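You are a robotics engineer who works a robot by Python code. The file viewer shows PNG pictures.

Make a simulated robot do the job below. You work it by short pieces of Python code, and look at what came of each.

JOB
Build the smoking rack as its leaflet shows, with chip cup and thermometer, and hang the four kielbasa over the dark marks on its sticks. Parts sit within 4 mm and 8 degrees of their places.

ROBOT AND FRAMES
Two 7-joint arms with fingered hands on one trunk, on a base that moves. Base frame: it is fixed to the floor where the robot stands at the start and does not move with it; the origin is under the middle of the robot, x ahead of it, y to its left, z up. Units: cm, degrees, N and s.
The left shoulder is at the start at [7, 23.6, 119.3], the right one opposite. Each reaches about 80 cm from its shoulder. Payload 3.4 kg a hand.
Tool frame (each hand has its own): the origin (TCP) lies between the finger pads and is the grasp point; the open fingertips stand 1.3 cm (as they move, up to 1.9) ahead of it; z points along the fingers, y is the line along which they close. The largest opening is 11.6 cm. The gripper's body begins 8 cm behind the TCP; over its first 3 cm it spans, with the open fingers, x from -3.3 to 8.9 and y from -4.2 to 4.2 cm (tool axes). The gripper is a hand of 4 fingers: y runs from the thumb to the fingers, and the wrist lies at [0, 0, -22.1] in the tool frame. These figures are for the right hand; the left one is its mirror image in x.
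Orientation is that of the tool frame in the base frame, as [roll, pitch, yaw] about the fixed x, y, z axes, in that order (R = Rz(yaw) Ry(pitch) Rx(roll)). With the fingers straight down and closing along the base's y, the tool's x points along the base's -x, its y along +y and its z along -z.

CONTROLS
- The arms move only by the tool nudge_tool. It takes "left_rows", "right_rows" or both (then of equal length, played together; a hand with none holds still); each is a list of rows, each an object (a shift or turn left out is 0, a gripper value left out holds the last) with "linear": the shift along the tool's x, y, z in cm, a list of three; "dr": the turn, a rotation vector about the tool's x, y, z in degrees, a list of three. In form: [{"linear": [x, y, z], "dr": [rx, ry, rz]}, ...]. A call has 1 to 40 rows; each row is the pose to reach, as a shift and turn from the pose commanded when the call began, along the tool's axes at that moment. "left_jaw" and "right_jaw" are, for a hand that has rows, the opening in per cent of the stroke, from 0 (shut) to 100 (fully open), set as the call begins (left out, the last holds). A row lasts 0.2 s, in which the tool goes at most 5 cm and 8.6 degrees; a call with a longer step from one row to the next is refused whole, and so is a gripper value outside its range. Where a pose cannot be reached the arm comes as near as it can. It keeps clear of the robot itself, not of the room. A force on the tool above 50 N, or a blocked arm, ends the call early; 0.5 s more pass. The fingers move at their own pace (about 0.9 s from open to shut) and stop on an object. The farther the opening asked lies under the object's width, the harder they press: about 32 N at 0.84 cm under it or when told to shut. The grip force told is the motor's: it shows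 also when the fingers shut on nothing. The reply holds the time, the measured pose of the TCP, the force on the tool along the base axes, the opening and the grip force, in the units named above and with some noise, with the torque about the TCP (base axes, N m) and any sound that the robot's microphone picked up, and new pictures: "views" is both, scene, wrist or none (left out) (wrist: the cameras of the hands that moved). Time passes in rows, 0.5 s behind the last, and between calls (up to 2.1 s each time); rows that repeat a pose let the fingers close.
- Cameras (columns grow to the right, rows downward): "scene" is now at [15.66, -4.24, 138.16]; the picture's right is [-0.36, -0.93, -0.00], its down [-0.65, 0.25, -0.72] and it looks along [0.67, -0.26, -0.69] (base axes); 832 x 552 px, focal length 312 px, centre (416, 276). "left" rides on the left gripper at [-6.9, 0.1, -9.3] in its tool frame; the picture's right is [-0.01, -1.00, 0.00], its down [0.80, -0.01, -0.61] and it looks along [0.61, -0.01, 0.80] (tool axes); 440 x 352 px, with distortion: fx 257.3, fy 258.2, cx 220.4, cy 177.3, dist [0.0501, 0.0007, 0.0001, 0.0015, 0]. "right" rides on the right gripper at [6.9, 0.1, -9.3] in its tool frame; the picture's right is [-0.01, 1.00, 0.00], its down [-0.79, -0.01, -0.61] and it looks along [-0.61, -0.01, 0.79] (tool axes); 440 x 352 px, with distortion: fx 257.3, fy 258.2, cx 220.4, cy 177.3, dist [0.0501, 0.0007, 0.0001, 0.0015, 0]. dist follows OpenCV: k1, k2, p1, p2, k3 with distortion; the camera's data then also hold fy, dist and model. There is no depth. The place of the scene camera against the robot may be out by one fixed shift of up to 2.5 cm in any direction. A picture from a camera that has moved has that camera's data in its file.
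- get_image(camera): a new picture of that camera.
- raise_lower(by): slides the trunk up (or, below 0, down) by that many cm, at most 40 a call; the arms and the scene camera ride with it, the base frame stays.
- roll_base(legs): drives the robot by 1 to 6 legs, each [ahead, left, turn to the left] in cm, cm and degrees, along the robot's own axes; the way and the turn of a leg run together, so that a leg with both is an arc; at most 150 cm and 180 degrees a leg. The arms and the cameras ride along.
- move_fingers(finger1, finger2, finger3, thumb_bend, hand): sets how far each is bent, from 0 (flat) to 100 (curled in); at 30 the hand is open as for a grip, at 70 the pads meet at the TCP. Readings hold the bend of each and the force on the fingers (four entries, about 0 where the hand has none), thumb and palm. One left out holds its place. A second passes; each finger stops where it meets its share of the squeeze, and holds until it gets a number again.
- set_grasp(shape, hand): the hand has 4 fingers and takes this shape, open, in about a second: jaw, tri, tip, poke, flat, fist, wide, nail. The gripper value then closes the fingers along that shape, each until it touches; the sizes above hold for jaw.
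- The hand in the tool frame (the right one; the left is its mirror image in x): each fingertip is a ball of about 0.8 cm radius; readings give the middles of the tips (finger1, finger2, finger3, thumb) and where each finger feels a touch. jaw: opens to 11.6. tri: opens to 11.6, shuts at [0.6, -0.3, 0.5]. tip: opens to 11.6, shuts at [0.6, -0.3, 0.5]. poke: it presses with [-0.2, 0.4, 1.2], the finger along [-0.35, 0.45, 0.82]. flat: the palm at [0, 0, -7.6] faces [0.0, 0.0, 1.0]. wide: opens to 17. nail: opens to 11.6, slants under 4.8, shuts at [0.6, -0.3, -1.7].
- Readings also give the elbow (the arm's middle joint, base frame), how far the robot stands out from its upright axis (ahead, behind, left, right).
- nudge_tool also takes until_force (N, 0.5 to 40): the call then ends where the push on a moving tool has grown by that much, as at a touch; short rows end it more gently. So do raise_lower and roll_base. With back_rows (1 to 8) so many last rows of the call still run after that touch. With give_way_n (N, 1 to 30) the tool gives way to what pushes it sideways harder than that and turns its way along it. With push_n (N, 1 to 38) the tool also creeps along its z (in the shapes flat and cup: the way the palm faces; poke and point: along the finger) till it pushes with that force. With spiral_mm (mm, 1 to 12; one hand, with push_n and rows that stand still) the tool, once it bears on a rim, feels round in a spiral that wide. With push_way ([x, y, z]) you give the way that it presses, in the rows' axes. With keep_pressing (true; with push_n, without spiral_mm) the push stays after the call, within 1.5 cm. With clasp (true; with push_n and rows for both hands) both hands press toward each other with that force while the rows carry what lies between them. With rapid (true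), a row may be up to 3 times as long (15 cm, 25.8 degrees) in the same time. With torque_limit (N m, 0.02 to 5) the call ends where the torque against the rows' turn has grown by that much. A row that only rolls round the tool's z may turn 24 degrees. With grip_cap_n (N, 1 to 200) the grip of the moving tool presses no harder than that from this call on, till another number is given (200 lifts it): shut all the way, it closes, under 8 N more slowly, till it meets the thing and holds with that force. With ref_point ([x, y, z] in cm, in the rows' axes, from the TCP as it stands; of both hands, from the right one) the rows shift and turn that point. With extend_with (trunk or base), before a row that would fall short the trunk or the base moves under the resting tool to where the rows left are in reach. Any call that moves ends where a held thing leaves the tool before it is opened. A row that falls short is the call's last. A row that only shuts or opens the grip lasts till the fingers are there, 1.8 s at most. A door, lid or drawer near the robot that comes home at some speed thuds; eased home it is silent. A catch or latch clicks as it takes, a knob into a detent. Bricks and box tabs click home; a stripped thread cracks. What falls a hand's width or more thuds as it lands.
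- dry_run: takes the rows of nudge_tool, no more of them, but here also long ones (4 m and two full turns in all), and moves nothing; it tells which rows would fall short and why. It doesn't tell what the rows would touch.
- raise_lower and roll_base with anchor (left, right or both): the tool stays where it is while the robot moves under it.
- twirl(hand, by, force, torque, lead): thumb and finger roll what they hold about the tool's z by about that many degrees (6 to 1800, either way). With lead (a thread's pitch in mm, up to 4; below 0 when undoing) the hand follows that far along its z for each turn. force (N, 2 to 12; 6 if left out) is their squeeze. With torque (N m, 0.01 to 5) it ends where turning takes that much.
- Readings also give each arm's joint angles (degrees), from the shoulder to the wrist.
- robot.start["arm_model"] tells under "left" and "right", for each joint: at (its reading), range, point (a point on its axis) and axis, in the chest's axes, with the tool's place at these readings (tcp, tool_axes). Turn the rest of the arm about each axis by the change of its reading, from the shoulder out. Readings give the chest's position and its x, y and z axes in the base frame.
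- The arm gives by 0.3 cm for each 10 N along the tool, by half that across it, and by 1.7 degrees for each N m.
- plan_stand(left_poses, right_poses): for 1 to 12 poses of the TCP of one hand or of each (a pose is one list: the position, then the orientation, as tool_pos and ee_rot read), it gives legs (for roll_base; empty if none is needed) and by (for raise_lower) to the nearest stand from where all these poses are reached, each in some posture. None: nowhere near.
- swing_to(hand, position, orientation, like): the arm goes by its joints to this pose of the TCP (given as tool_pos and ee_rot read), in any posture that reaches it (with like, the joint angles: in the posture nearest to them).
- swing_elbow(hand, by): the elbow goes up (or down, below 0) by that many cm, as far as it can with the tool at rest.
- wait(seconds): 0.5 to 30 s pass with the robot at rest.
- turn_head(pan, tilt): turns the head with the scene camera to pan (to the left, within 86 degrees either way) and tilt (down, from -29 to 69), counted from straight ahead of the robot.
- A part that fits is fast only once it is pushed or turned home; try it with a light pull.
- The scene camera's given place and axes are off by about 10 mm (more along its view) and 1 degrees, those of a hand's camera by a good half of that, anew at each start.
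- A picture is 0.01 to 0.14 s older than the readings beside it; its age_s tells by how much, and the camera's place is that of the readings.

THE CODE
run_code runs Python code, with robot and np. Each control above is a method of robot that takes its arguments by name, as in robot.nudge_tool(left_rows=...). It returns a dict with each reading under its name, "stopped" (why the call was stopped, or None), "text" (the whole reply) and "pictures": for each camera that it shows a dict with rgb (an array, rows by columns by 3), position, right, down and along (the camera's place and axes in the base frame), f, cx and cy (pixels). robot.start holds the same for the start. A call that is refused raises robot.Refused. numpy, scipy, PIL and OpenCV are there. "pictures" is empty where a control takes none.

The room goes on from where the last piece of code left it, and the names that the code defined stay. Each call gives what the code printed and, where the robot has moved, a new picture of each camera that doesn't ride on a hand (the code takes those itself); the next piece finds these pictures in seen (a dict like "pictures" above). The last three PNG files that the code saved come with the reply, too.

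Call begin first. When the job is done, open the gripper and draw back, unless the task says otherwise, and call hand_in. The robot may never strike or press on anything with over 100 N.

Request:
begin()

```text
The code runs in /workdir/runs/start0.
time_s: 0.0
left_tool_pos: [43.4, -5.91, 115.79]
left_ee_rot: [180.0, -0.1, 180.0]
left_force: [-0.6, -0.6, 0.1]
left_moment: [0.03, 0.02, -0.01]
left_width: 11.58
left_grasp_force: 0.1
left_shape: jaw
left_bend: [30.0, 30.0, 30.0, 30.0]
left_finger forces: [0.1, 0.0, 0.1, 0.0, 0.0, 0.0]
left_fingertips: [[-1.93, 6.62, 0.61], [1.89, 6.57, 0.45], [1.87, -6.6, 0.52], [-1.9, -6.66, 0.48]]
left_joint angles: [109.1, 1.2, -78.9, 71.5, -74.9, 106.3, -15.7]
left_elbow: [32.58, 21.21, 128.65]
right_tool_pos: [29.66, -37.1, 113.41]
right_ee_rot: [-180.0, -0.1, -179.9]
right_force: [-0.3, 0.0, 0.7]
right_moment: [-0.01, -0.02, 0.0]
right_width: 11.59
right_grasp_force: 0.0
right_shape: jaw
right_bend: [30.0, 30.0, 30.0, 30.0]
right_finger forces: [0.0, 0.1, 0.0, 0.0, 0.0, 0.1]
right_fingertips: [[1.84, 6.58, 0.5], [-1.92, 6.66, 0.51], [-1.88, -6.61, 0.48], [1.87, -6.56, 0.56]]
right_joint angles: [41.7, 114.0, -15.8, 127.6, -58.4, 100.0, 118.4]
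right_elbow: [2.02, -49.06, 128.86]
trunk travel left (down, up): [-70.0, 24.0]
robot x, y, heading: [-0.3, 0.09, 0.1]
stands out: [53.0, 26.3, 29.1, 56.6]
chest position: [0.3, -0.18, 119.26]
chest axes: [[1.0, 0.0, -0.002], [0.0, 1.0, 0.0016], [0.002, -0.0016, 1.0]]
head pan, tilt: [-21.1, 43.8]
at 0 s; pictures: scene
```

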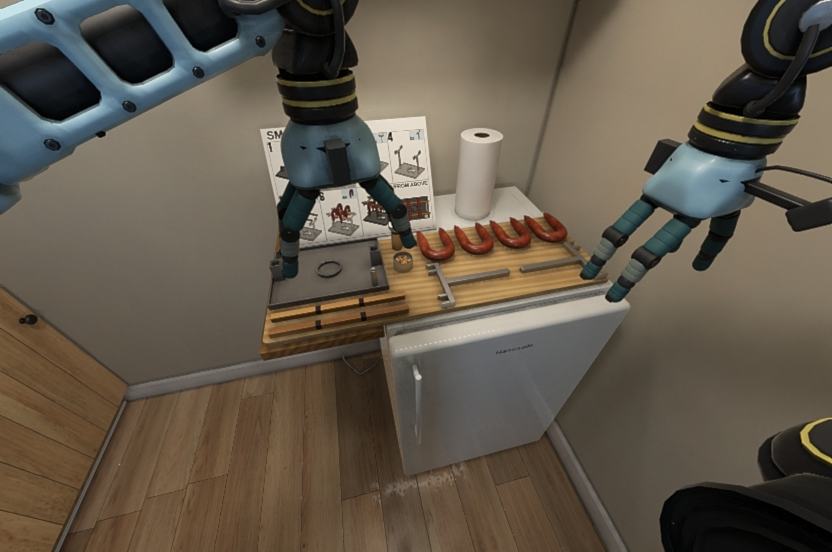

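```python
import numpy as np, cv2, json
from PIL import Image
print(robot.start.keys())
print(robot.start['arm_model'])
for c in ['left','right','scene']:
    r=robot.get_image(camera=c)
    p=r['pictures'][c]
    print({k:v for k,v in p.items() if k!='rgb'})
    im=Image.fromarray(p['rgb'])
    if c=='scene': im=im.crop((230,90,650,380)).resize((1260,870),Image.LANCZOS)
    else: im=im.resize((880,704),Image.LANCZOS)
    im.save(f'{c}.png')
```

```text
dict_keys(['stopped', 'text', 'time_s', 'left_tool_pos', 'left_ee_rot', 'left_force', 'left_moment', 'left_width', 'left_grasp_force', 'left_shape', 'left_bend', 'left_finger forces', 'left_fingertips', 'left_joint angles', 'left_elbow', 'right_tool_pos', 'right_ee_rot', 'right_force', 'right_moment', 'right_width', 'right_grasp_force', 'right_shape', 'right_bend', 'right_finger forces', 'right_fingertips', 'right_joint angles', 'right_elbow', 'trunk travel left (down, up)', 'robot x, y, heading', 'stands out', 'chest position', 'chest axes', 'head pan, tilt', 'pictures', 'arm_model'])
{'left': {'at': [109.07, 1.24, -78.9, 71.49, -74.94, 106.34, -15.69], 'range': [[-66.0, 170.0], [-23.0, 147.0], [-147.0, 147.0], [2.0, 144.0], [-164.0, 164.0], [-115.0, 115.0], [-172.0, 172.0]], 'point': [[6.76, 17.11, -0.01], [6.76, 23.8, -0.02], [14.51, 23.99, 2.68], [32.46, 21.6, 9.52], [37.58, 13.59, 13.0], [42.92, -5.46, 18.88], [42.94, -5.48, 13.38]], 'axis': [[0.0, -1.0, 0.0016], [-0.3287, 0.0016, 0.9444], [-0.9442, -0.0221, -0.3286], [0.3265, -0.1939, -0.9251], [-0.2587, 0.923, -0.2848], [0.9627, 0.2706, 0.0022], [-0.0031, 0.0029, 1.0]], 'slides': [False, False, False, False, False, False, False], 'tcp': [42.99, -5.53, -3.26], 'tool_axes': [[-1.0, -0.0001, -0.0031], [-0.0001, 1.0, -0.0029], [0.0031, -0.0029, -1.0]]}, 'right': {'at':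 [41.68, 113.99, -15.85, 127.6, -58.38, 100.0, 118.41], 'range': [[-66.0, 170.0], [-23.0, 147.0], [-147.0, 147.0], [2.0, 144.0], [-164.0, 164.0], [-115.0, 115.0], [-172.0, 172.0]], 'point': [[6.76, -16.72, 0.05], [6.76, -23.41, 0.06], [4.54, -30.91, 2.56], [1.88, -48.7, 9.7], [11.22, -46.41, 12.88], [29.07, -36.71, 16.49], [29.09, -36.72, 10.99]], 'axis': [[0.0, -1.0, 0.0016], [-0.7455, -0.0011, -0.6665], [-0.271, -0.9131, 0.3046], [-0.3822, 0.3925, 0.8366], [0.8653, 0.4698, 0.1749], [-0.4766, 0.8791, -0.0035], [0.0028, -0.0025, -1.0]], 'slides': [False, False, False, False, False, False, False], 'tcp': [29.14, -36.77, -5.65], 'tool_axes': [[-1.0, -0.0009, -0.0028], [-0.0009, 1.0, -0.0025], [0.0028, -0.0025, -1.0]]}}
{'position': array([ 50.28,  -5.89, 125.1 ]), 'right': array([ 9.4e-03, -1.0e+00,  7.0e-04]), 'down': array([-0.7945, -0.0071,  0.6072]), 'along': array([-0.6072, -0.0063, -0.7945]), 'f': 257.3, 'cx': 220.4, 'cy': 177.3, 'fy': 258.2, 'dist': array([0.0501, 0.0007, 0.0001, 0.0015, 0.    ]), 'model': 'radial', 'age_s': 0.033}
{'position': array([ 22.73, -36.85, 122.72]), 'right': array([0.008 , 1.    , 0.0011]), 'down': array([ 0.7966, -0.007 ,  0.6045]), 'along': array([ 0.6045, -0.004 , -0.7966]), 'f': 257.3, 'cx': 220.4, 'cy': 177.3, 'fy': 258.2, 'dist': array([0.0501, 0.0007, 0.0001, 0.0015, 0.    ]), 'model': 'radial', 'age_s': 0.052}
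{'position': array([ 15.66,  -4.24, 138.16]), 'right': array([-3.601e-01, -9.329e-01, -8.000e-04]), 'down': array([-0.6467,  0.2502, -0.7205]), 'along': array([ 0.6724, -0.2589, -0.6934]), 'f': 311.8, 'cx': 416.0, 'cy': 276.0, 'age_s': 0.028}
at 0 s; pictures: left.png, right.png, scene.png
```

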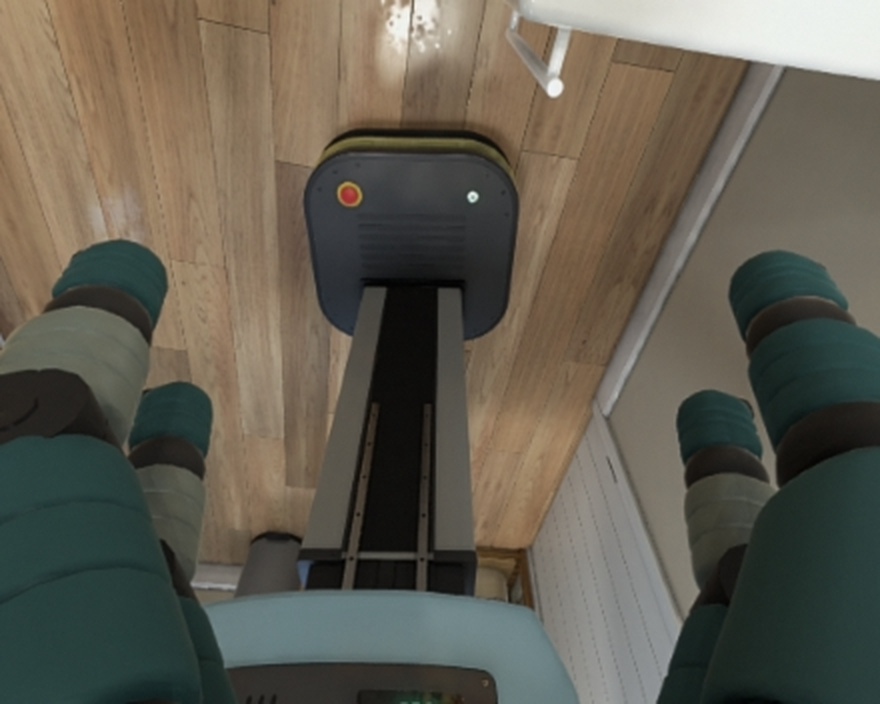

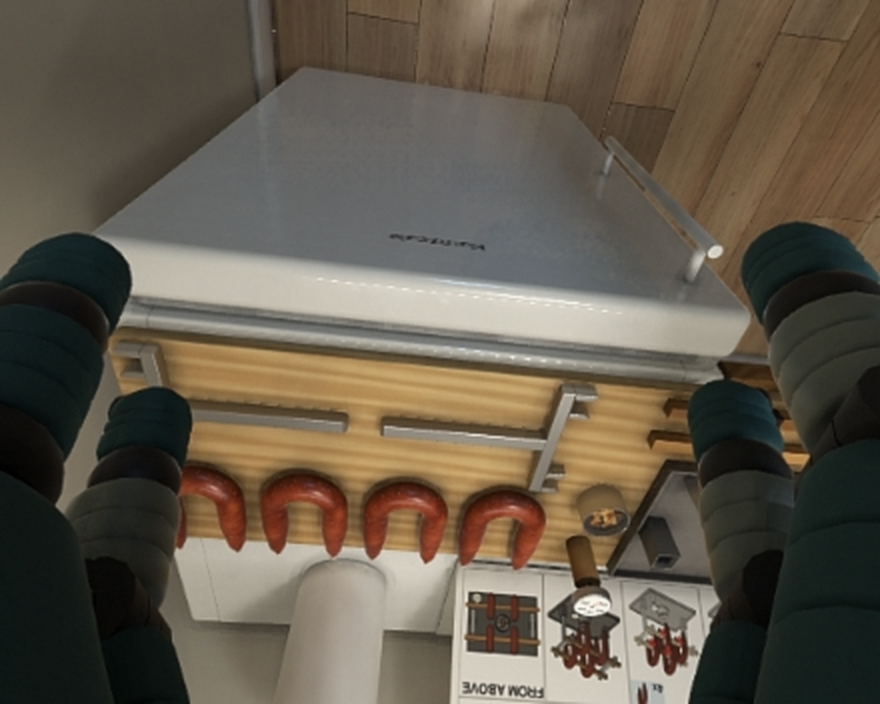

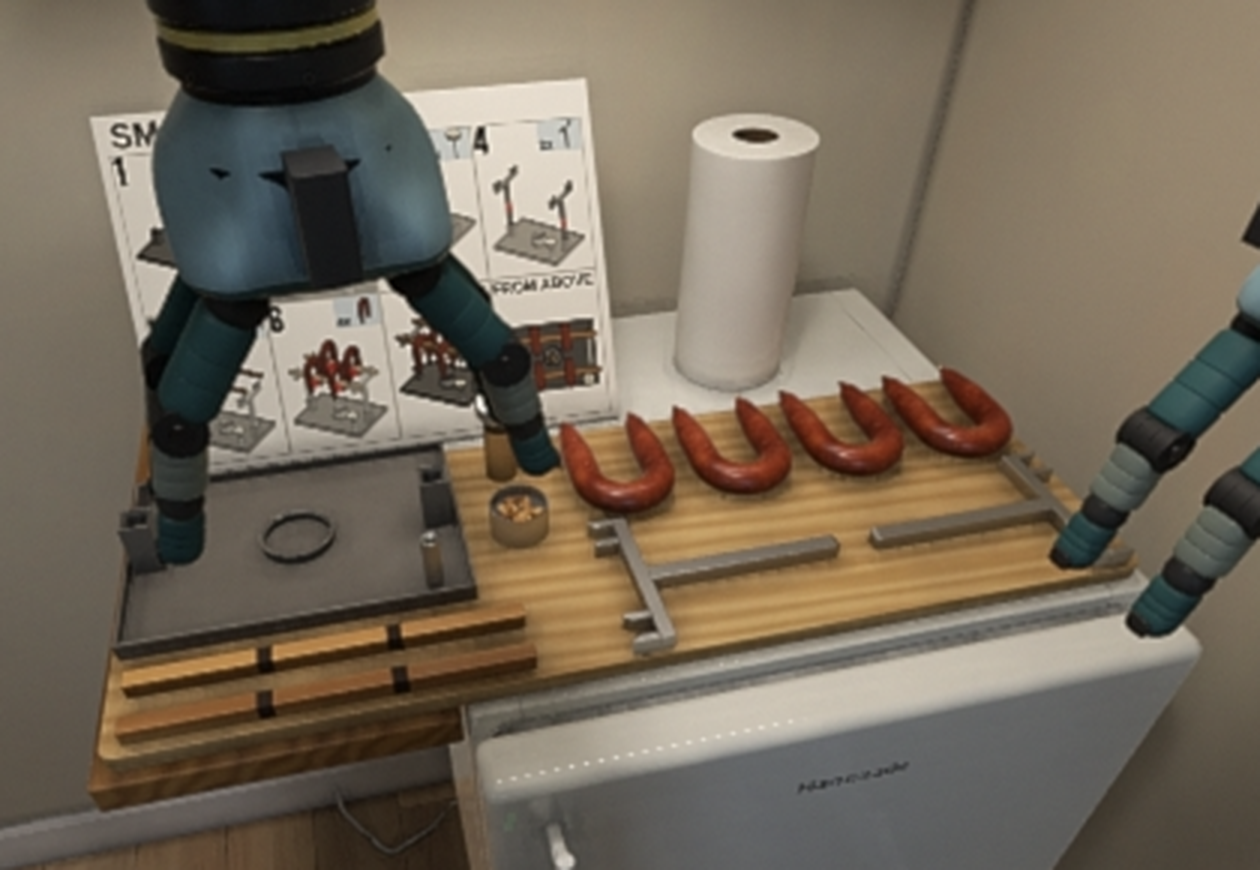

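```python
from scipy.spatial.transform import Rotation as Rot, Slerp
import math
S={'r':robot.start}
def RR(rpy): return Rot.from_euler('xyz',rpy,degrees=True).as_matrix()
def rpy(R): return Rot.from_matrix(R).as_euler('xyz',degrees=True)
def upd(r):
    if 'left_tool_pos' in r: S['r']=r
    return r
def pose(h): 
    r=S['r']; return np.array(r[h+'_tool_pos']),RR(r[h+'_ee_rot'])
def pic(c):
    r=robot.get_image(camera=c); upd(r); return r['pictures'][c]
def ray(p,uv):
    u,v=uv
    if 'dist' in p:
        K=np.array([[p['f'],0,p['cx']],[0,p['fy'],p['cy']],[0,0,1]])
        x,y=cv2.undistortPoints(np.array([[[u,v]]],float),K,np.array(p['dist']))[0,0]
    else: x,y=(u-p['cx'])/p['f'],(v-p['cy'])/p['f']
    d=x*np.array(p['right'])+y*np.array(p['down'])+np.array(p['along'])
    return np.array(p['position']),d/np.linalg.norm(d)
def onz(p,uv,z):
    o,d=ray(p,uv); return o+d*(z-o[2])/d[2]
def proj(p,X):
    X=np.atleast_2d(np.array(X,float))-np.array(p['position'])
    x=X@np.array(p['right']);y=X@np.array(p['down']);z=X@np.array(p['along'])
    x=x/z;y=y/z
    if 'dist' in p:
        k1,k2,p1,p2,k3=p['dist'];r2=x*x+y*y;k=1+k1*r2+k2*r2*r2
        x,y=x*k+2*p1*x*y+p2*(r2+2*x*x),y*k+p1*(r2+2*y*y)+2*p2*x*y
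    return np.c_[x*p['f']+p['cx'],y*p.get('fy',p['f'])+p['cy']]
def tri(obs):
    A=np.zeros((3,3));b=np.zeros(3);rs=[]
    for p,uv in obs:
        o,d=ray(p,uv);M=np.eye(3)-np.outer(d,d);A+=M;b+=M@o;rs.append((o,M))
    X=np.linalg.solve(A,b)
    return X,[round(float(np.linalg.norm(M@(X-o))),2) for o,M in rs]
from PIL import ImageDraw
def show(p,name,box=None,s=2,grid=0,pts=None,rot=0):
    im=Image.fromarray(p['rgb'])
    if box is None: box=(0,0,im.width,im.height)
    im=im.crop(box);im=im.resize((int(im.width*s),int(im.height*s)),Image.BICUBIC)
    d=ImageDraw.Draw(im)
    f=lambda u,v:((u+.5-box[0])*s-.5,(v+.5-box[1])*s-.5)
    if grid:
        for u in range((box[0]//grid+1)*grid,box[2],grid):
            x=f(u,0)[0];d.line([x,0,x,8],fill='yellow');d.text((x+2,8),str(u),fill='yellow')
            for v in range((box[1]//grid+1)*grid,box[3],grid):
                y=f(0,v)[1]; d.line([x-2,y,x+2,y],fill='cyan');d.line([x,y-2,x,y+2],fill='cyan')
        for v in range((box[1]//grid+1)*grid,box[3],grid):
            y=f(0,v)[1];d.line([0,y,8,y],fill='yellow');d.text((10,y-5),str(v),fill='yellow')
    if pts is not None:
        for u,v in pts:
            x,y=f(u,v);d.ellipse([x-2,y-2,x+2,y+2],outline=(0,255,0))
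    if rot: im=im.rotate(rot,expand=True)
    im.save(name+'.png')
np.set_printoptions(precision=2,suppress=True,linewidth=150)
ps=pic('scene');pr=pic('right')
sc=lambda x,y:(230+x/3,90+y/3)
for nm,a,b in [('post1 end',sc(836,541),(383/2,430/2)),('post2 end',sc(873,533),(347/2,425/2)),('cup',sc(519,505),(603/2,520/2)),('handle',(418,376),(716/2,252/2)),('saus tip',sc(565,425),(518/2,568/2))]:
    print(nm,tri([(ps,a),(pr,b)]))
```

```text
post1 end (array([ 56.2 , -42.32,  90.05]), [0.2, 0.2])
post2 end (array([ 56.04, -45.6 ,  89.73]), [0.34, 0.34])
cup (array([ 67.47, -21.  ,  91.34]), [0.09, 0.09])
handle (array([ 42.08, -14.92,  84.53]), [0.38, 0.38])
saus tip (array([ 77.11, -28.57,  90.58]), [0.08, 0.08])
at 0 s; pictures: none, as the robot has not moved
```

```python
for nm,a in [('board FL',(262,346)),('board FR',(606,279)),('board BR',sc(945,380)),('tray FL',sc(115,650)),('tray FR',sc(477,595)),('tray BR',sc(443,447)),('leaf BR',sc(620,420)),('fridge FL',(392,340)),('fridge FR',(630,305))]:
    print(nm,onz(ps,a,88))
def rows_to(h,P,R,step=3.0,astep=7.0,start=None):
    p0,R0=start if start is not None else pose(h)
    dl=R0.T@(np.array(P,float)-p0);dr=Rot.from_matrix(R0.T@R).as_rotvec(degrees=True)
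    n=max(1,int(math.ceil(max(np.linalg.norm(dl)/step,np.linalg.norm(dr)/astep))))
    return [{'linear':(dl*(i+1)/n).tolist(),'dr':(dr*(i+1)/n).tolist()} for i in range(n)]
def brief(r,hs=('left','right')):
    for h in hs:
        print(h,'pos',r[h+'_tool_pos'],'rot',r[h+'_ee_rot'],'F',r[h+'_force'],'M',r[h+'_moment'],'w',r[h+'_width'],'g',r[h+'_grasp_force'],'ff',r[h+'_finger forces'],'q',r[h+'_joint angles'])
    if r.get('stopped'): print('STOPPED',r['stopped'])
    for l in r['text'].split('\n'):
        k=l.split(':')[0]
        if k not in r: print('  >',l)
def mv(h,P,R=None,step=3.0,astep=7.0,jaw=None,quiet=False,**kw):
    if R is None: R=pose(h)[1]
    rows=rows_to(h,P,R,step,astep)
    assert len(rows)<=40,len(rows)
    a={h+'_rows':rows}
    if jaw is not None: a[h+'_jaw']=jaw
    r=upd(robot.nudge_tool(**a,**kw))
    if not quiet or r.get('stopped'): brief(r,(h,))
    return r
r=mv('left',[35,28,118])
ps=pic('scene');show(ps,'a',(240,100,460,260),5)
```

```text
board FL [57.04 10.9  88.  ]
board FR [ 47.64 -63.29  88.  ]
board BR [ 73.92 -66.64  88.  ]
tray FL [66.83  9.39 88.  ]
tray FR [ 62.77 -15.93  88.  ]
tray BR [ 81.14 -18.59  88.  ]
leaf BR [ 79.21 -34.79  88.  ]
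fridge FL [ 49.49 -12.33  88.  ]
fridge FR [ 39.73 -61.98  88.  ]
left pos [34.81, 28.25, 118.31] rot [180.0, -0.1, 180.0] F [-0.4, -0.1, 0.3] M [0.0, -0.01, -0.02] w 11.58 g 0.0 ff [0.1, 0.0, 0.0, 0.0, 0.1, 0.0] q [123.3, 69.8, -85.3, 116.6, -61.5, 115.9, -36.1]
at 4 s; pictures: scene, a.png
```

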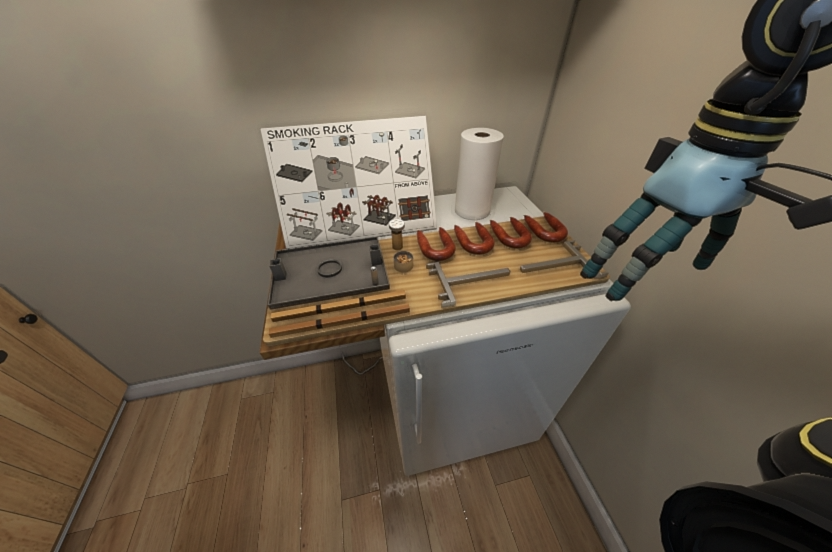

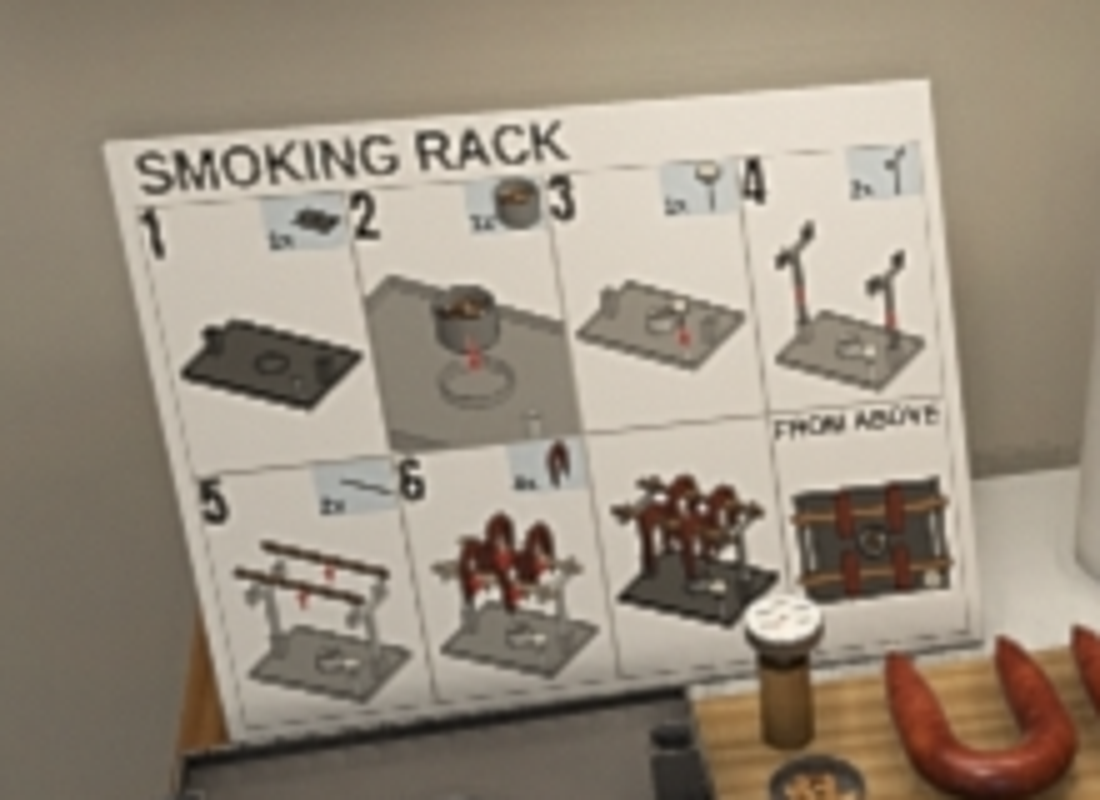

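```python
r=upd(robot.turn_head(pan=-75,tilt=50));pR=r['pictures']['scene'];show(pR,'a',s=1.3,grid=50)
r=upd(robot.turn_head(pan=0,tilt=65));pD=r['pictures']['scene'];show(pD,'b',s=1.3,grid=50)
r=upd(robot.turn_head(pan=-15,tilt=15));pU=r['pictures']['scene']
for uv in [(127,400),(380,345),(548,432),(665,548)]: print(uv,onz(ps,uv,0))
```

```text
(127, 400) [121.15  95.09   0.  ]
(380, 345) [108.09 -19.76   0.  ]
(548, 432) [ 41.39 -73.5    0.  ]
(665, 548) [ -3.07 -86.28   0.  ]
at 9 s; pictures: scene, a.png, b.png
```

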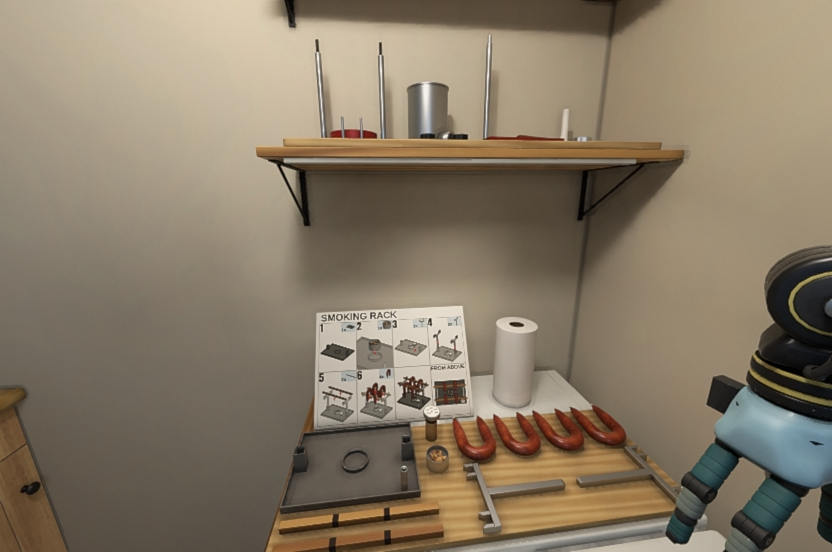

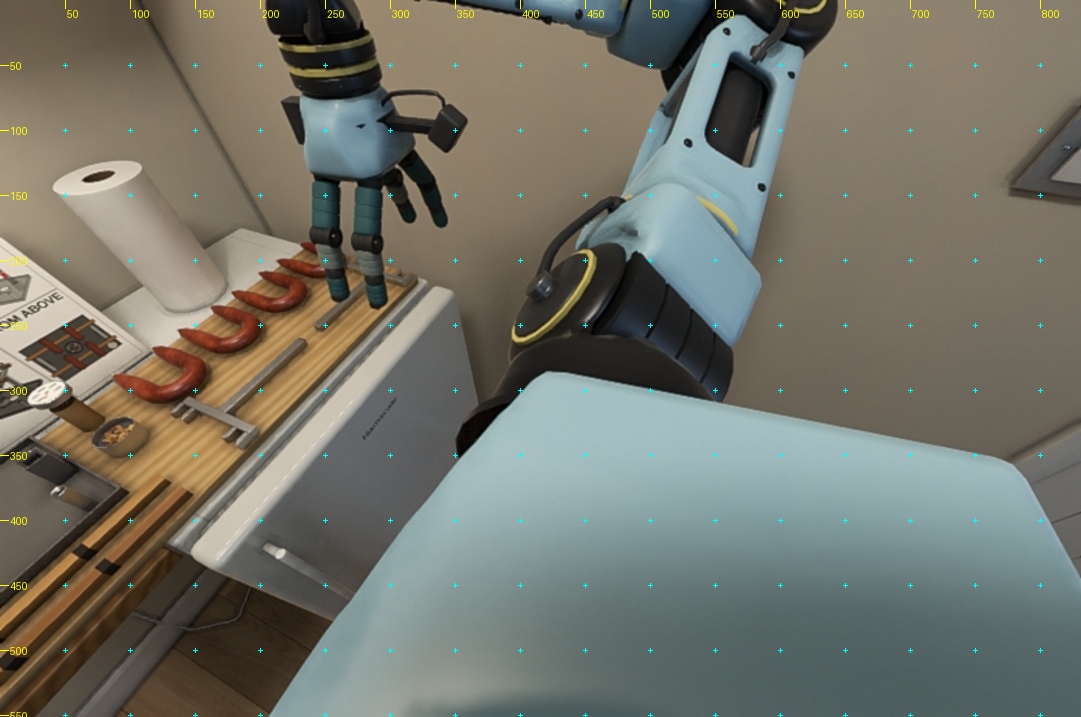

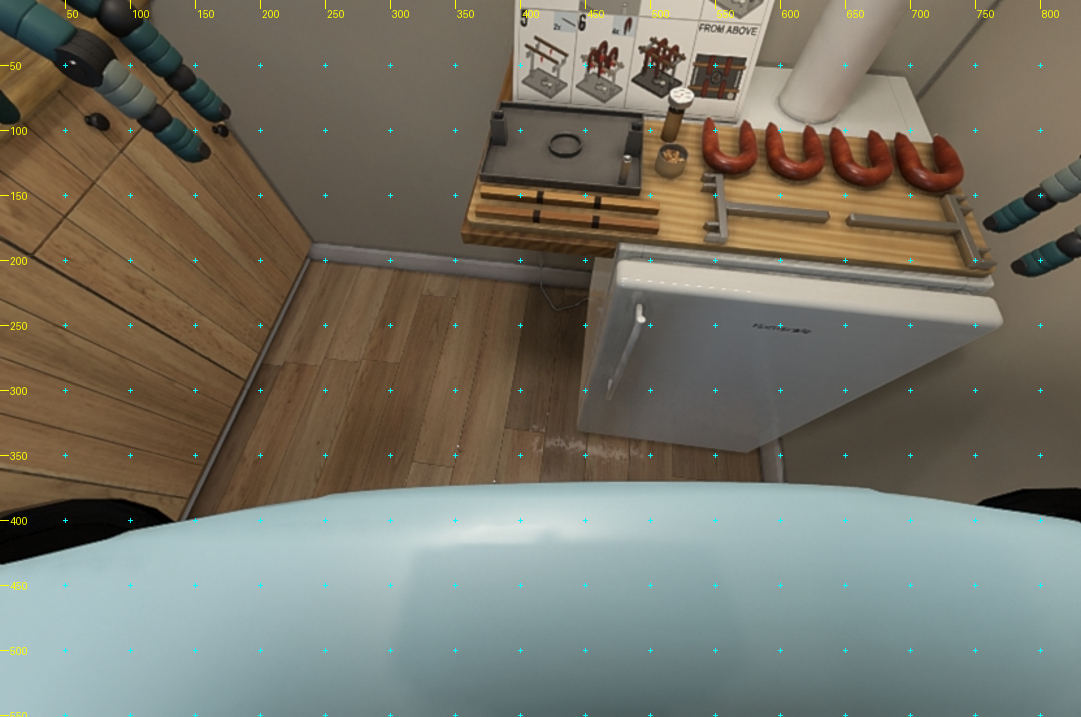

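```python
show(ps,'a',(480,380,720,552),4,grid=20)
for uv in [(585,348),(586,368),(445,330),(575,346)]: print(uv,onz(pD,uv,0))
for uv in [(548,436),(590,490),(640,548)]: print(uv,onz(ps,uv,0))
# shelf
for uv in [(257,148),(684,150),(306,225),(581,219),(306,172),(585,172)]:
    o,d=ray(pU,uv);print(uv,[ (o+d*(x-o[0])/d[0]).round(1).tolist() for x in (75,85,100,108)])
o,d=ray(pU,(572,330));print('corner',o+d*(101-o[0])/d[0])
print(S['r']['text'])
```

```text
(585, 348) [ 41.1  -72.54   0.  ]
(586, 368) [ 32.78 -71.06   0.  ]
(445, 330) [ 48.99 -12.76   0.  ]
(575, 346) [ 41.96 -68.43   0.  ]
(548, 436) [ 40.09 -72.48   0.  ]
(590, 490) [ 18.86 -74.88   0.  ]
(640, 548) [ -0.05 -78.47   0.  ]
(257, 148) [[75.0, 7.0, 150.9], [85.0, 8.8, 152.1], [100.0, 11.6, 153.8], [108.0, 13.1, 154.8]]
(684, 150) [[75.0, -81.4, 153.4], [85.0, -95.0, 155.0], [100.0, -115.5, 157.5], [108.0, -126.4, 158.7]]
(306, 225) [[75.0, 0.8, 138.8], [85.0, 1.5, 137.8], [100.0, 2.6, 136.4], [108.0, 3.2, 135.6]]
(581, 219) [[75.0, -55.9, 138.6], [85.0, -65.1, 137.6], [100.0, -78.9, 136.1], [108.0, -86.3, 135.3]]
(306, 172) [[75.0, 0.0, 147.4], [85.0, 0.6, 148.0], [100.0, 1.6, 148.8], [108.0, 2.0, 149.3]]
(585, 172) [[75.0, -55.3, 148.3], [85.0, -64.4, 149.0], [100.0, -78.1, 150.1], [108.0, -85.3, 150.7]]
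corner [101.   -82.42  97.56]
time_s: 8.9
left_tool_pos: [34.81, 28.25, 118.32]
left_ee_rot: [180.0, -0.1, 180.0]
left_force: [0.2, -0.3, -0.4]
left_moment: [-0.01, 0.02, -0.02]
left_width: 11.58
left_grasp_force: 0.1
left_shape: jaw
left_bend: [30.0, 30.0, 30.0, 30.0]
left_finger forces: [0.1, 0.1, 0.0, 0.1, 0.0, 0.0]
left_fingertips: [[-1.93, 6.62, 0.61], [1.89, 6.57, 0.45], [1.87, -6.6, 0.52], [-1.9, -6.66, 0.48]]
left_joint angles: [123.3, 69.8, -85.3, 116.6, -61.5, 115.9, -36.1]
left_elbow: [17.22, 48.47, 125.8]
right_tool_pos: [29.72, -36.99, 113.39]
right_ee_rot: [179.9, -0.1, -179.9]
right_force: [-0.5, -0.3, 0.3]
right_moment: [0.01, 0.02, -0.02]
right_width: 11.59
right_grasp_force: 0.2
right_shape: jaw
right_bend: [30.0, 30.0, 30.0, 30.0]
right_finger forces: [0.0, 0.0, 0.0, 0.0, 0.0, 0.1]
right_fingertips: [[1.84, 6.58, 0.5], [-1.92, 6.66, 0.51], [-1.88, -6.61, 0.48], [1.87, -6.56, 0.56]]
right_joint angles: [41.4, 113.8, -15.5, 127.2, -58.3, 100.3, 118.3]
right_elbow: [2.2, -48.91, 128.94]
trunk travel left (down, up): [-70.0, 24.0]
robot x, y, heading: [-0.3, 0.09, 0.1]
stands out: [44.5, 26.3, 54.9, 56.4]
chest position: [0.1, 0.04, 119.13]
chest axes: [[1.0, 0.0, -0.0014], [0.0, 1.0, 0.0002], [0.0014, -0.0002, 1.0]]
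head pan, tilt: [-15.0, 15.0]
at 9 s; pictures: a.png
```

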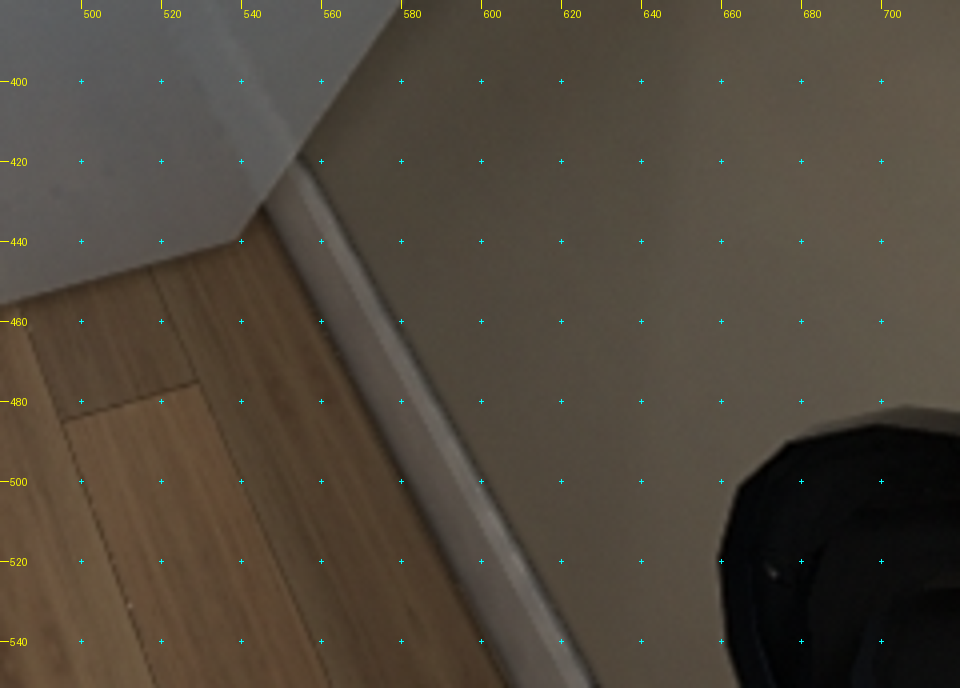

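```python
r=upd(robot.turn_head(pan=-12,tilt=48))
r=upd(robot.roll_base(legs=[[0,0,-7],[16,0,0]]));brief(r);print(r['robot x, y, heading'],r['stands out'])
ps=r['pictures']['scene']
```

```text
left pos [54.01, 21.44, 118.3] rot [180.0, 0.0, 172.6] F [-0.3, -0.1, -0.5] M [-0.02, -0.02, 0.01] w 11.58 g 0.0 ff [0.0, 0.0, 0.1, 0.0, 0.0, 0.0] q [123.3, 69.8, -85.3, 116.6, -61.5, 115.9, -36.0]
right pos [40.38, -42.61, 113.47] rot [179.9, -0.1, 172.7] F [0.1, 0.1, 0.2] M [0.0, -0.02, 0.01] w 11.59 g 0.0 ff [0.0, 0.1, 0.0, 0.0, 0.1, 0.0] q [41.4, 113.8, -15.5, 127.2, -58.3, 100.3, 118.3]
[16.02, -1.94, -7.4] [44.4, 26.3, 54.9, 56.4]
at 13 s; pictures: scene
```

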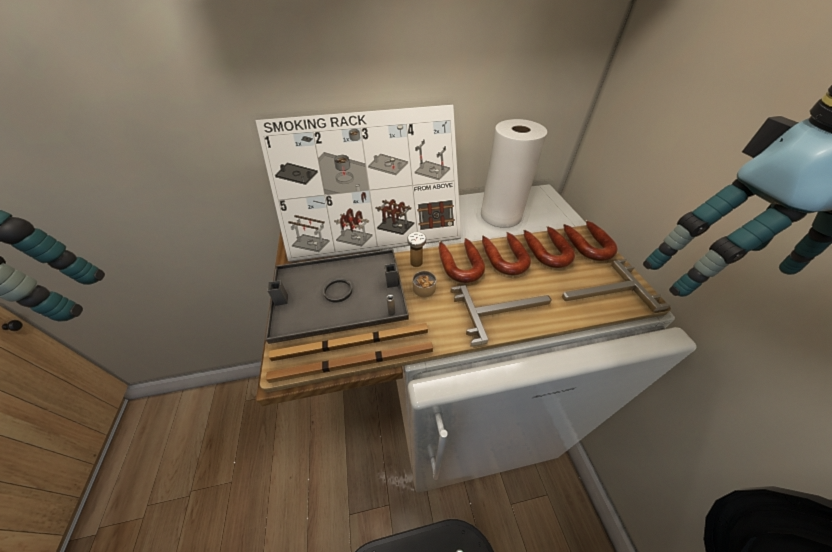

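```python
YAW=-7.4
def Rz(a): return Rot.from_euler('z',a,degrees=True).as_matrix()
def Rx(a): return Rot.from_euler('x',a,degrees=True).as_matrix()
def Ry(a): return Rot.from_euler('y',a,degrees=True).as_matrix()
DOWN=np.diag([-1.,1,-1])
def D(yaw=0,pitch=0,roll=0):
    # pitch>0: fingers point forward ; roll>0: fingers point to the left
    return Rz(YAW+yaw)@Rx(roll)@Ry(-pitch)@DOWN
V=[]
def snap(h,name=None,s=2,rot=0,grid=20):
    robot.wait(seconds=0.5)
    p=pic(h);p['h']=h;p['tp'],p['tR']=pose(h);p['tips']=S['r'][h+'_fingertips'];V.append(p)
    if name: show(p,name,s=s,rot=rot,grid=grid)
    print('view',len(V)-1,h)
    return p
def dry(h,P,R):
    r=robot.dry_run(**{h+'_rows':rows_to(h,P,R,5,8)});print(r['text'])
dry('right',[62,-12,108],D())
r=mv('right',[60,-14,110],D(),step=4);print(r['right_elbow'])
snap('right','a',s=2.5,rot=180,grid=0)
```

```text
right hand would fall short: row 7, 8 (row 7: joint 1, 2 at its end (1 is at the shoulder); short by 1.6 cm and 0.0 degrees; another posture of the arm reaches the last pose; with extend_with the robot looks for a place from which the rows are in reach)
right fingertips at the last pose, as now bent (base frame): [[60.9, -5.2, 107.5], [64.7, -5.7, 107.5], [63.0, -18.8, 107.5], [59.2, -18.3, 107.5]]
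right pos [57.94, -16.94, 110.1] rot [-180.0, -0.1, 172.7] F [0.2, 0.5, 0.7] M [0.02, 0.0, 0.04] w 11.59 g 0.1 ff [0.0, 0.1, 0.0, 0.0, 0.1, 0.1] q [-65.8, 146.4, 84.8, 101.0, -68.6, 94.3, 157.2]
[40.3, -41.94, 129.13]
view 0 right
at 17 s; pictures: scene, a.png
```

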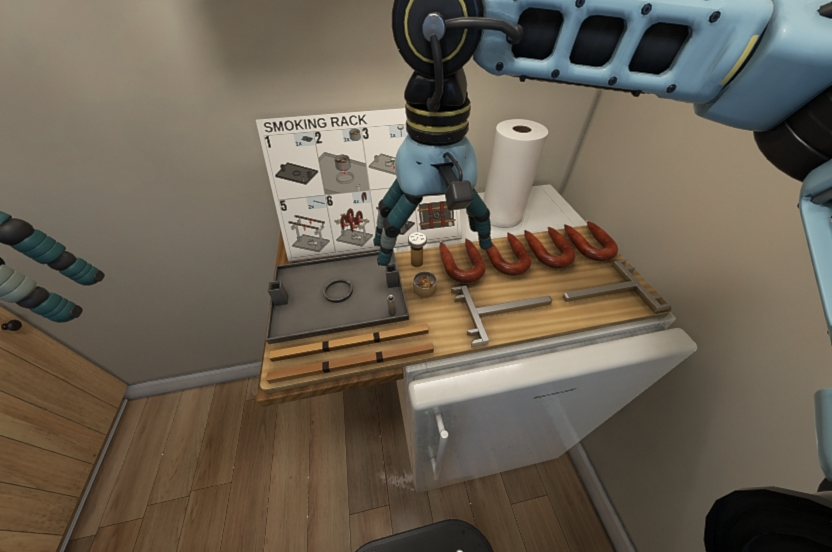

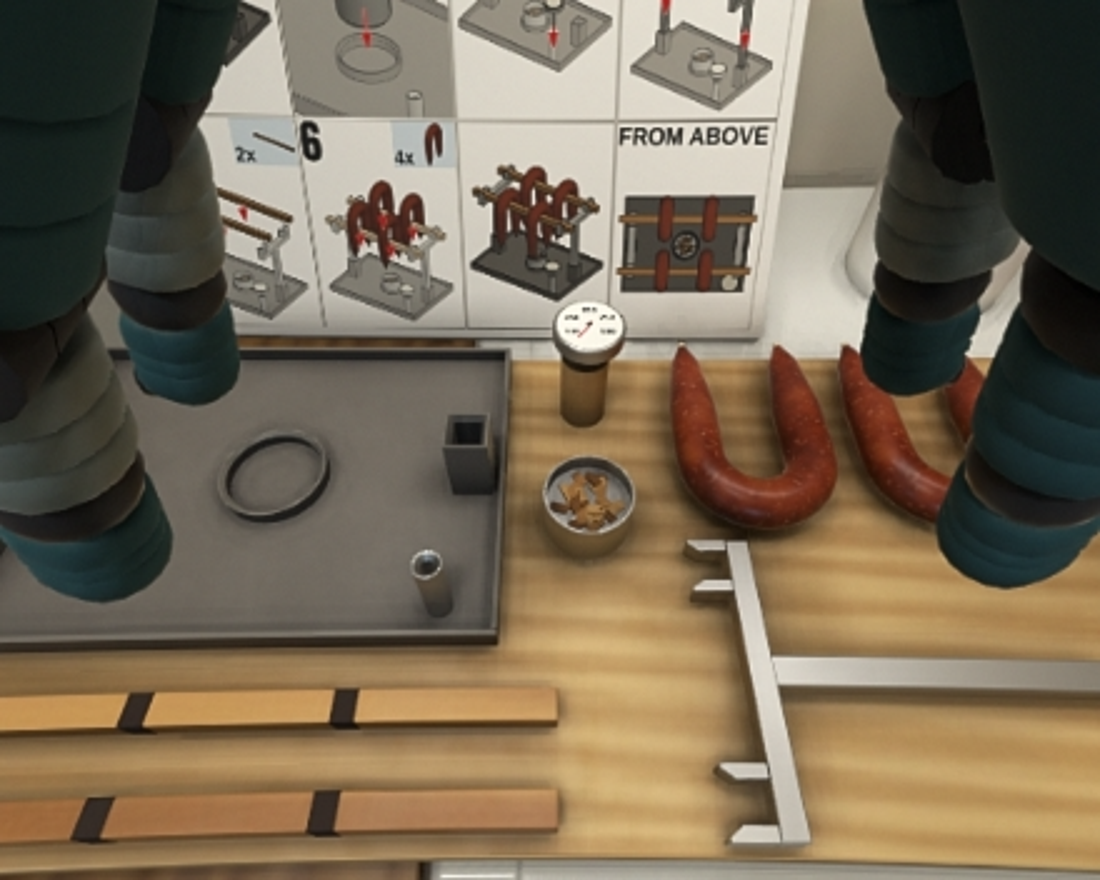

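```python
from scipy.optimize import least_squares
AM=robot.start['arm_model']
def chest():
    r=S['r'];A=np.array(r['chest axes']).T
    U,_,Vt=np.linalg.svd(A);return np.array(r['chest position']),U@Vt
def fk(h,q,ch=None):
    m=AM[h];R=np.eye(3);t=np.zeros(3);pts=[]
    for i in range(7):
        a=np.array(m['axis'][i]);a=a/np.linalg.norm(a);p=np.array(m['point'][i])
        pts.append(R@p+t)
        Ri=Rot.from_rotvec(a*np.radians(q[i]-m['at'][i])).as_matrix()
        t=R@(p-Ri@p)+t;R=R@Ri
    c,C=ch if ch is not None else chest()
    return c+C@(R@np.array(m['tcp'])+t),C@R@np.array(m['tool_axes']).T,np.array([c+C@p for p in pts])
for h in ('left','right'):
    P,R,pts=fk(h,S['r'][h+'_joint angles']);print(P,pose(h)[0],rpy(R),pts[3],S['r'][h+'_elbow'])
def ik(h,P,R,q0,ch=None,w=0.002,margin=4,wc=0.0):
    rg=np.array(AM[h]['range']);lo=rg[:,0]+margin;hi=rg[:,1]-margin;q0=np.clip(q0,lo+.1,hi-.1)
    ch=ch if ch is not None else chest()
    def f(q):
        p,r,_=fk(h,q,ch)
        return np.r_[p-P,Rot.from_matrix(r@R.T).as_rotvec()*20,w*(q-q0),wc*((q-rg.mean(1))/(rg[:,1]-rg[:,0])*2)**3]
    s=least_squares(f,q0,bounds=(lo,hi),max_nfev=60)
    return s.x,np.linalg.norm(s.fun[:6])
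def margin(h,q):
    rg=np.array(AM[h]['range']);return np.minimum(q-rg[:,0],rg[:,1]-q).min()
def iks(h,P,R,n=14,ch=None,seed=0):
    rng=np.random.default_rng(seed);rg=np.array(AM[h]['range']);out=[]
    for i in range(n):
        q0=rg.mean(1)+(rng.random(7)-.5)*(rg[:,1]-rg[:,0])*.7
        q,e=ik(h,np.array(P,float),R,q0,ch,w=0.0005,wc=0.3)
        if e<0.3 and all(np.abs(q-o).max()>15 for o in out): out.append(q)
    out.sort(key=lambda q:-margin(h,q))
    for q in out: print(q.round(0),'margin',round(margin(h,q)),'elbow',fk(h,q,ch)[2][3].round(0))
    return out
import time;t=time.time()
o=iks('right',[67,-21,92],D());print(time.time()-t)
o=iks('right',[62,-12,108],D())
```

```text
[ 53.95  21.76 118.5 ] [ 54.11  21.57 118.33] [-179.89    0.09  172.69] [ 38.94  44.03 126.09] [38.96, 43.65, 126.12]
[ 57.75 -16.81 110.32] [ 57.94 -16.94 110.1 ] [-179.93   -0.08  172.69] [ 40.33 -41.56 129.21] [40.3, -41.94, 129.13]
[ 86.  29. -93.  81.  87. -84. -38.] margin 31 elbow [ 43. -40. 117.]
[  92.   28. -102.   81.  -87.   79.  142.] margin 30 elbow [ 44. -40. 120.]
1.4823806285858154
[110.  21. -96.  87. 108. -92. -24.] margin 23 elbow [ 44. -36. 128.]
[ 122.   18. -111.   87.  -59.   82.  151.] margin 21 elbow [ 42. -35. 133.]
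at 17 s; pictures: none, as the robot has not moved
```

```python
def Q(h): return np.array(S['r'][h+'_joint angles'])
def simswing(h,q1,q0=None,n=10):
    q0=Q(h) if q0 is None else q0
    for t in np.linspace(0,1,n+1):
        P,R,pts=fk(h,q0+(q1-q0)*t);print(round(t,1),'tcp',P.round(0),'z',R[:,2].round(1),'elb',pts[3].round(0),'wr',pts[5].round(0))
r=mv('right',[48,-28,112],D(),step=4)
o=iks('right',[48,-28,112],D())
for q in o: simswing('right',q);print()
```

```text
right pos [48.1, -28.46, 112.18] rot [179.8, 0.1, 172.6] F [0.3, -0.6, -0.3] M [0.04, -0.01, 0.01] w 11.59 g 0.1 ff [0.1, 0.1, 0.2, 0.1, 0.0, 0.0] q [-40.0, 117.6, 66.3, 124.7, -59.9, 95.3, 148.9]
[-15. 129.  38. 125. -50.  82. 140.] margin 18 elbow [ 24. -47. 137.]
[ 128.   64. -102.  125.  -63.   99.  152.] margin 16 elbow [ 29. -51. 128.]
[ 121.   64.  -94.  125.  115. -102.  -27.] margin 13 elbow [ 29. -51. 127.]
0.0 tcp [ 48. -28. 112.] z [ 0.  0. -1.] elb [ 27. -50. 130.] wr [ 48. -28. 134.]
0.1 tcp [ 48. -28. 112.] z [-0.  0. -1.] elb [ 27. -50. 131.] wr [ 48. -28. 134.]
0.2 tcp [ 48. -28. 112.] z [-0.  0. -1.] elb [ 27. -50. 132.] wr [ 48. -28. 134.]
0.3 tcp [ 48. -28. 112.] z [-0.  0. -1.] elb [ 27. -49. 132.] wr [ 48. -28. 134.]
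0.4 tcp [ 48. -27. 112.] z [-0. -0. -1.] elb [ 27. -49. 133.] wr [ 48. -27. 134.]
0.5 tcp [ 48. -27. 112.] z [-0. -0. -1.] elb [ 26. -49. 134.] wr [ 48. -27. 134.]
0.6 tcp [ 48. -27. 112.] z [-0. -0. -1.] elb [ 26. -48. 134.] wr [ 48. -27. 134.]
0.7 tcp [ 48. -27. 112.] z [-0. -0. -1.] elb [ 26. -48. 135.] wr [ 48. -27. 134.]
0.8 tcp [ 48. -28. 112.] z [-0. -0. -1.] elb [ 25. -48. 136.] wr [ 48. -28. 134.]
0.9 tcp [ 48. -28. 112.] z [-0. -0. -1.] elb [ 25. -47. 136.] wr [ 48. -28. 134.]
1.0 tcp [ 48. -28. 112.] z [-0.  0. -1.] elb [ 24. -47. 137.] wr [ 48. -28. 134.]

0.0 tcp [ 48. -28. 112.] z [ 0.  0. -1.] elb [ 27. -50. 130.] wr [ 48. -28. 134.]
0.1 tcp [ 47. -33. 113.] z [ 0.  0. -1.] elb [ 23. -51. 130.] wr [ 47. -33. 135.]
0.2 tcp [ 47. -36. 113.] z [ 0.1  0.1 -1. ] elb [ 20. -52. 129.] wr [ 45. -37. 135.]
0.3 tcp [ 46. -37. 113.] z [ 0.1  0.1 -1. ] elb [ 18. -53. 126.] wr [ 44. -40. 135.]
0.4 tcp [ 46. -37. 112.] z [ 0.1  0.2 -1. ] elb [ 18. -53. 123.] wr [ 44. -42. 134.]
0.5 tcp [ 46. -35. 112.] z [ 0.1  0.3 -0.9] elb [ 19. -54. 121.] wr [ 44. -42. 133.]
0.6 tcp [ 47. -33. 111.] z [ 0.1  0.3 -0.9] elb [ 21. -54. 120.] wr [ 45. -40. 132.]
0.7 tcp [ 48. -30. 111.] z [ 0.   0.3 -0.9] elb [ 24. -53. 120.] wr [ 47. -38. 132.]
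0.8 tcp [ 48. -28. 111.] z [ 0.   0.3 -1. ] elb [ 26. -53. 121.] wr [ 48. -34. 133.]
0.9 tcp [ 48. -27. 112.] z [-0.   0.2 -1. ] elb [ 28. -52. 124.] wr [ 48. -31. 133.]
1.0 tcp [ 48. -28. 112.] z [-0.  0. -1.] elb [ 29. -51. 128.] wr [ 48. -28. 134.]

0.0 tcp [ 48. -28. 112.] z [ 0.  0. -1.] elb [ 27. -50. 130.] wr [ 48. -28. 134.]
0.1 tcp [ 48. -23. 116.] z [ 0.1  0.5 -0.9] elb [ 23. -51. 130.] wr [ 47. -33. 135.]
0.2 tcp [ 51. -19. 123.] z [ 0.3  0.8 -0.6] elb [ 20. -52. 129.] wr [ 45. -36. 135.]
0.3 tcp [ 55. -20. 132.] z [ 0.5  0.9 -0.1] elb [ 18. -53. 126.] wr [ 44. -40. 135.]
0.4 tcp [ 59. -26. 139.] z [0.7 0.7 0.2] elb [ 18. -53. 123.] wr [ 44. -41. 134.]
0.5 tcp [ 63. -32. 141.] z [0.8 0.4 0.4] elb [ 19. -54. 121.] wr [ 44. -42. 133.]
0.6 tcp [ 66. -35. 136.] z [1.  0.2 0.2] elb [ 21. -54. 120.] wr [ 45. -41. 132.]
0.7 tcp [ 68. -34. 128.] z [ 1.   0.2 -0.2] elb [ 23. -53. 119.] wr [ 46. -38. 132.]
0.8 tcp [ 65. -29. 120.] z [ 0.8  0.3 -0.6] elb [ 26. -53. 121.] wr [ 47. -35. 133.]
0.9 tcp [ 58. -27. 114.] z [ 0.4  0.2 -0.9] elb [ 28. -52. 123.] wr [ 48. -31. 133.]
1.0 tcp [ 48. -28. 112.] z [ 0.  0. -1.] elb [ 29. -51. 127.] wr [ 48. -28. 134.]
at 18 s; pictures: scene
```

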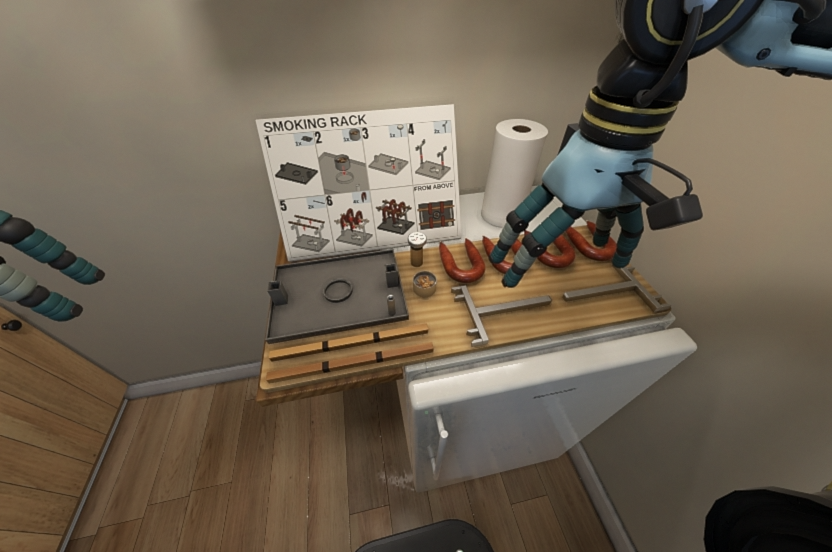

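```python
def sw(h,P,R,like):
    r=upd(robot.swing_to(hand=h,position=[float(x) for x in P],orientation=rpy(R).tolist(),like=[float(x) for x in like]));brief(r,(h,));print('elbow',r[h+'_elbow']);return r
sw('right',[48,-28,112],D(),o[2])
r=mv('right',[58,-34,107],D(),step=4);print(r['right_elbow'])
snap('right','a',s=2.5,rot=180,grid=0)
r=mv('right',[54,-50,107],D(),step=4);print(r['right_elbow'])
snap('right','b',s=2.5,rot=180,grid=0)
```

```text
right pos [47.99, -28.14, 112.02] rot [179.9, 0.0, 172.7] F [0.0, 0.5, 0.9] M [-0.02, 0.0, -0.01] w 11.6 g 0.0 ff [0.0, 0.0, 0.0, 0.0, 0.0, 0.0] q [117.0, 63.9, -88.6, 124.9, 115.0, -103.7, -25.9]
elbow [29.53, -50.81, 126.05]
right pos [58.01, -33.73, 106.82] rot [180.0, -0.1, 172.5] F [0.7, 0.4, -0.3] M [-0.01, 0.0, -0.03] w 11.6 g 0.1 ff [0.1, 0.0, 0.1, 0.0, 0.0, 0.1] q [108.9, 58.8, -95.3, 104.3, 102.0, -98.0, -43.9]
[32.26, -50.05, 124.18]
view 1 right
right pos [53.86, -50.21, 106.83] rot [179.9, 0.0, 172.4] F [-0.1, -0.2, 0.2] M [0.0, -0.03, 0.01] w 11.6 g 0.1 ff [0.0, 0.1, 0.0, 0.0, 0.0, 0.1] q [111.1, 78.4, -96.5, 96.7, 96.0, -103.4, -71.0]
[24.3, -53.27, 121.84]
view 2 right
at 27 s; pictures: scene, a.png, b.png
```

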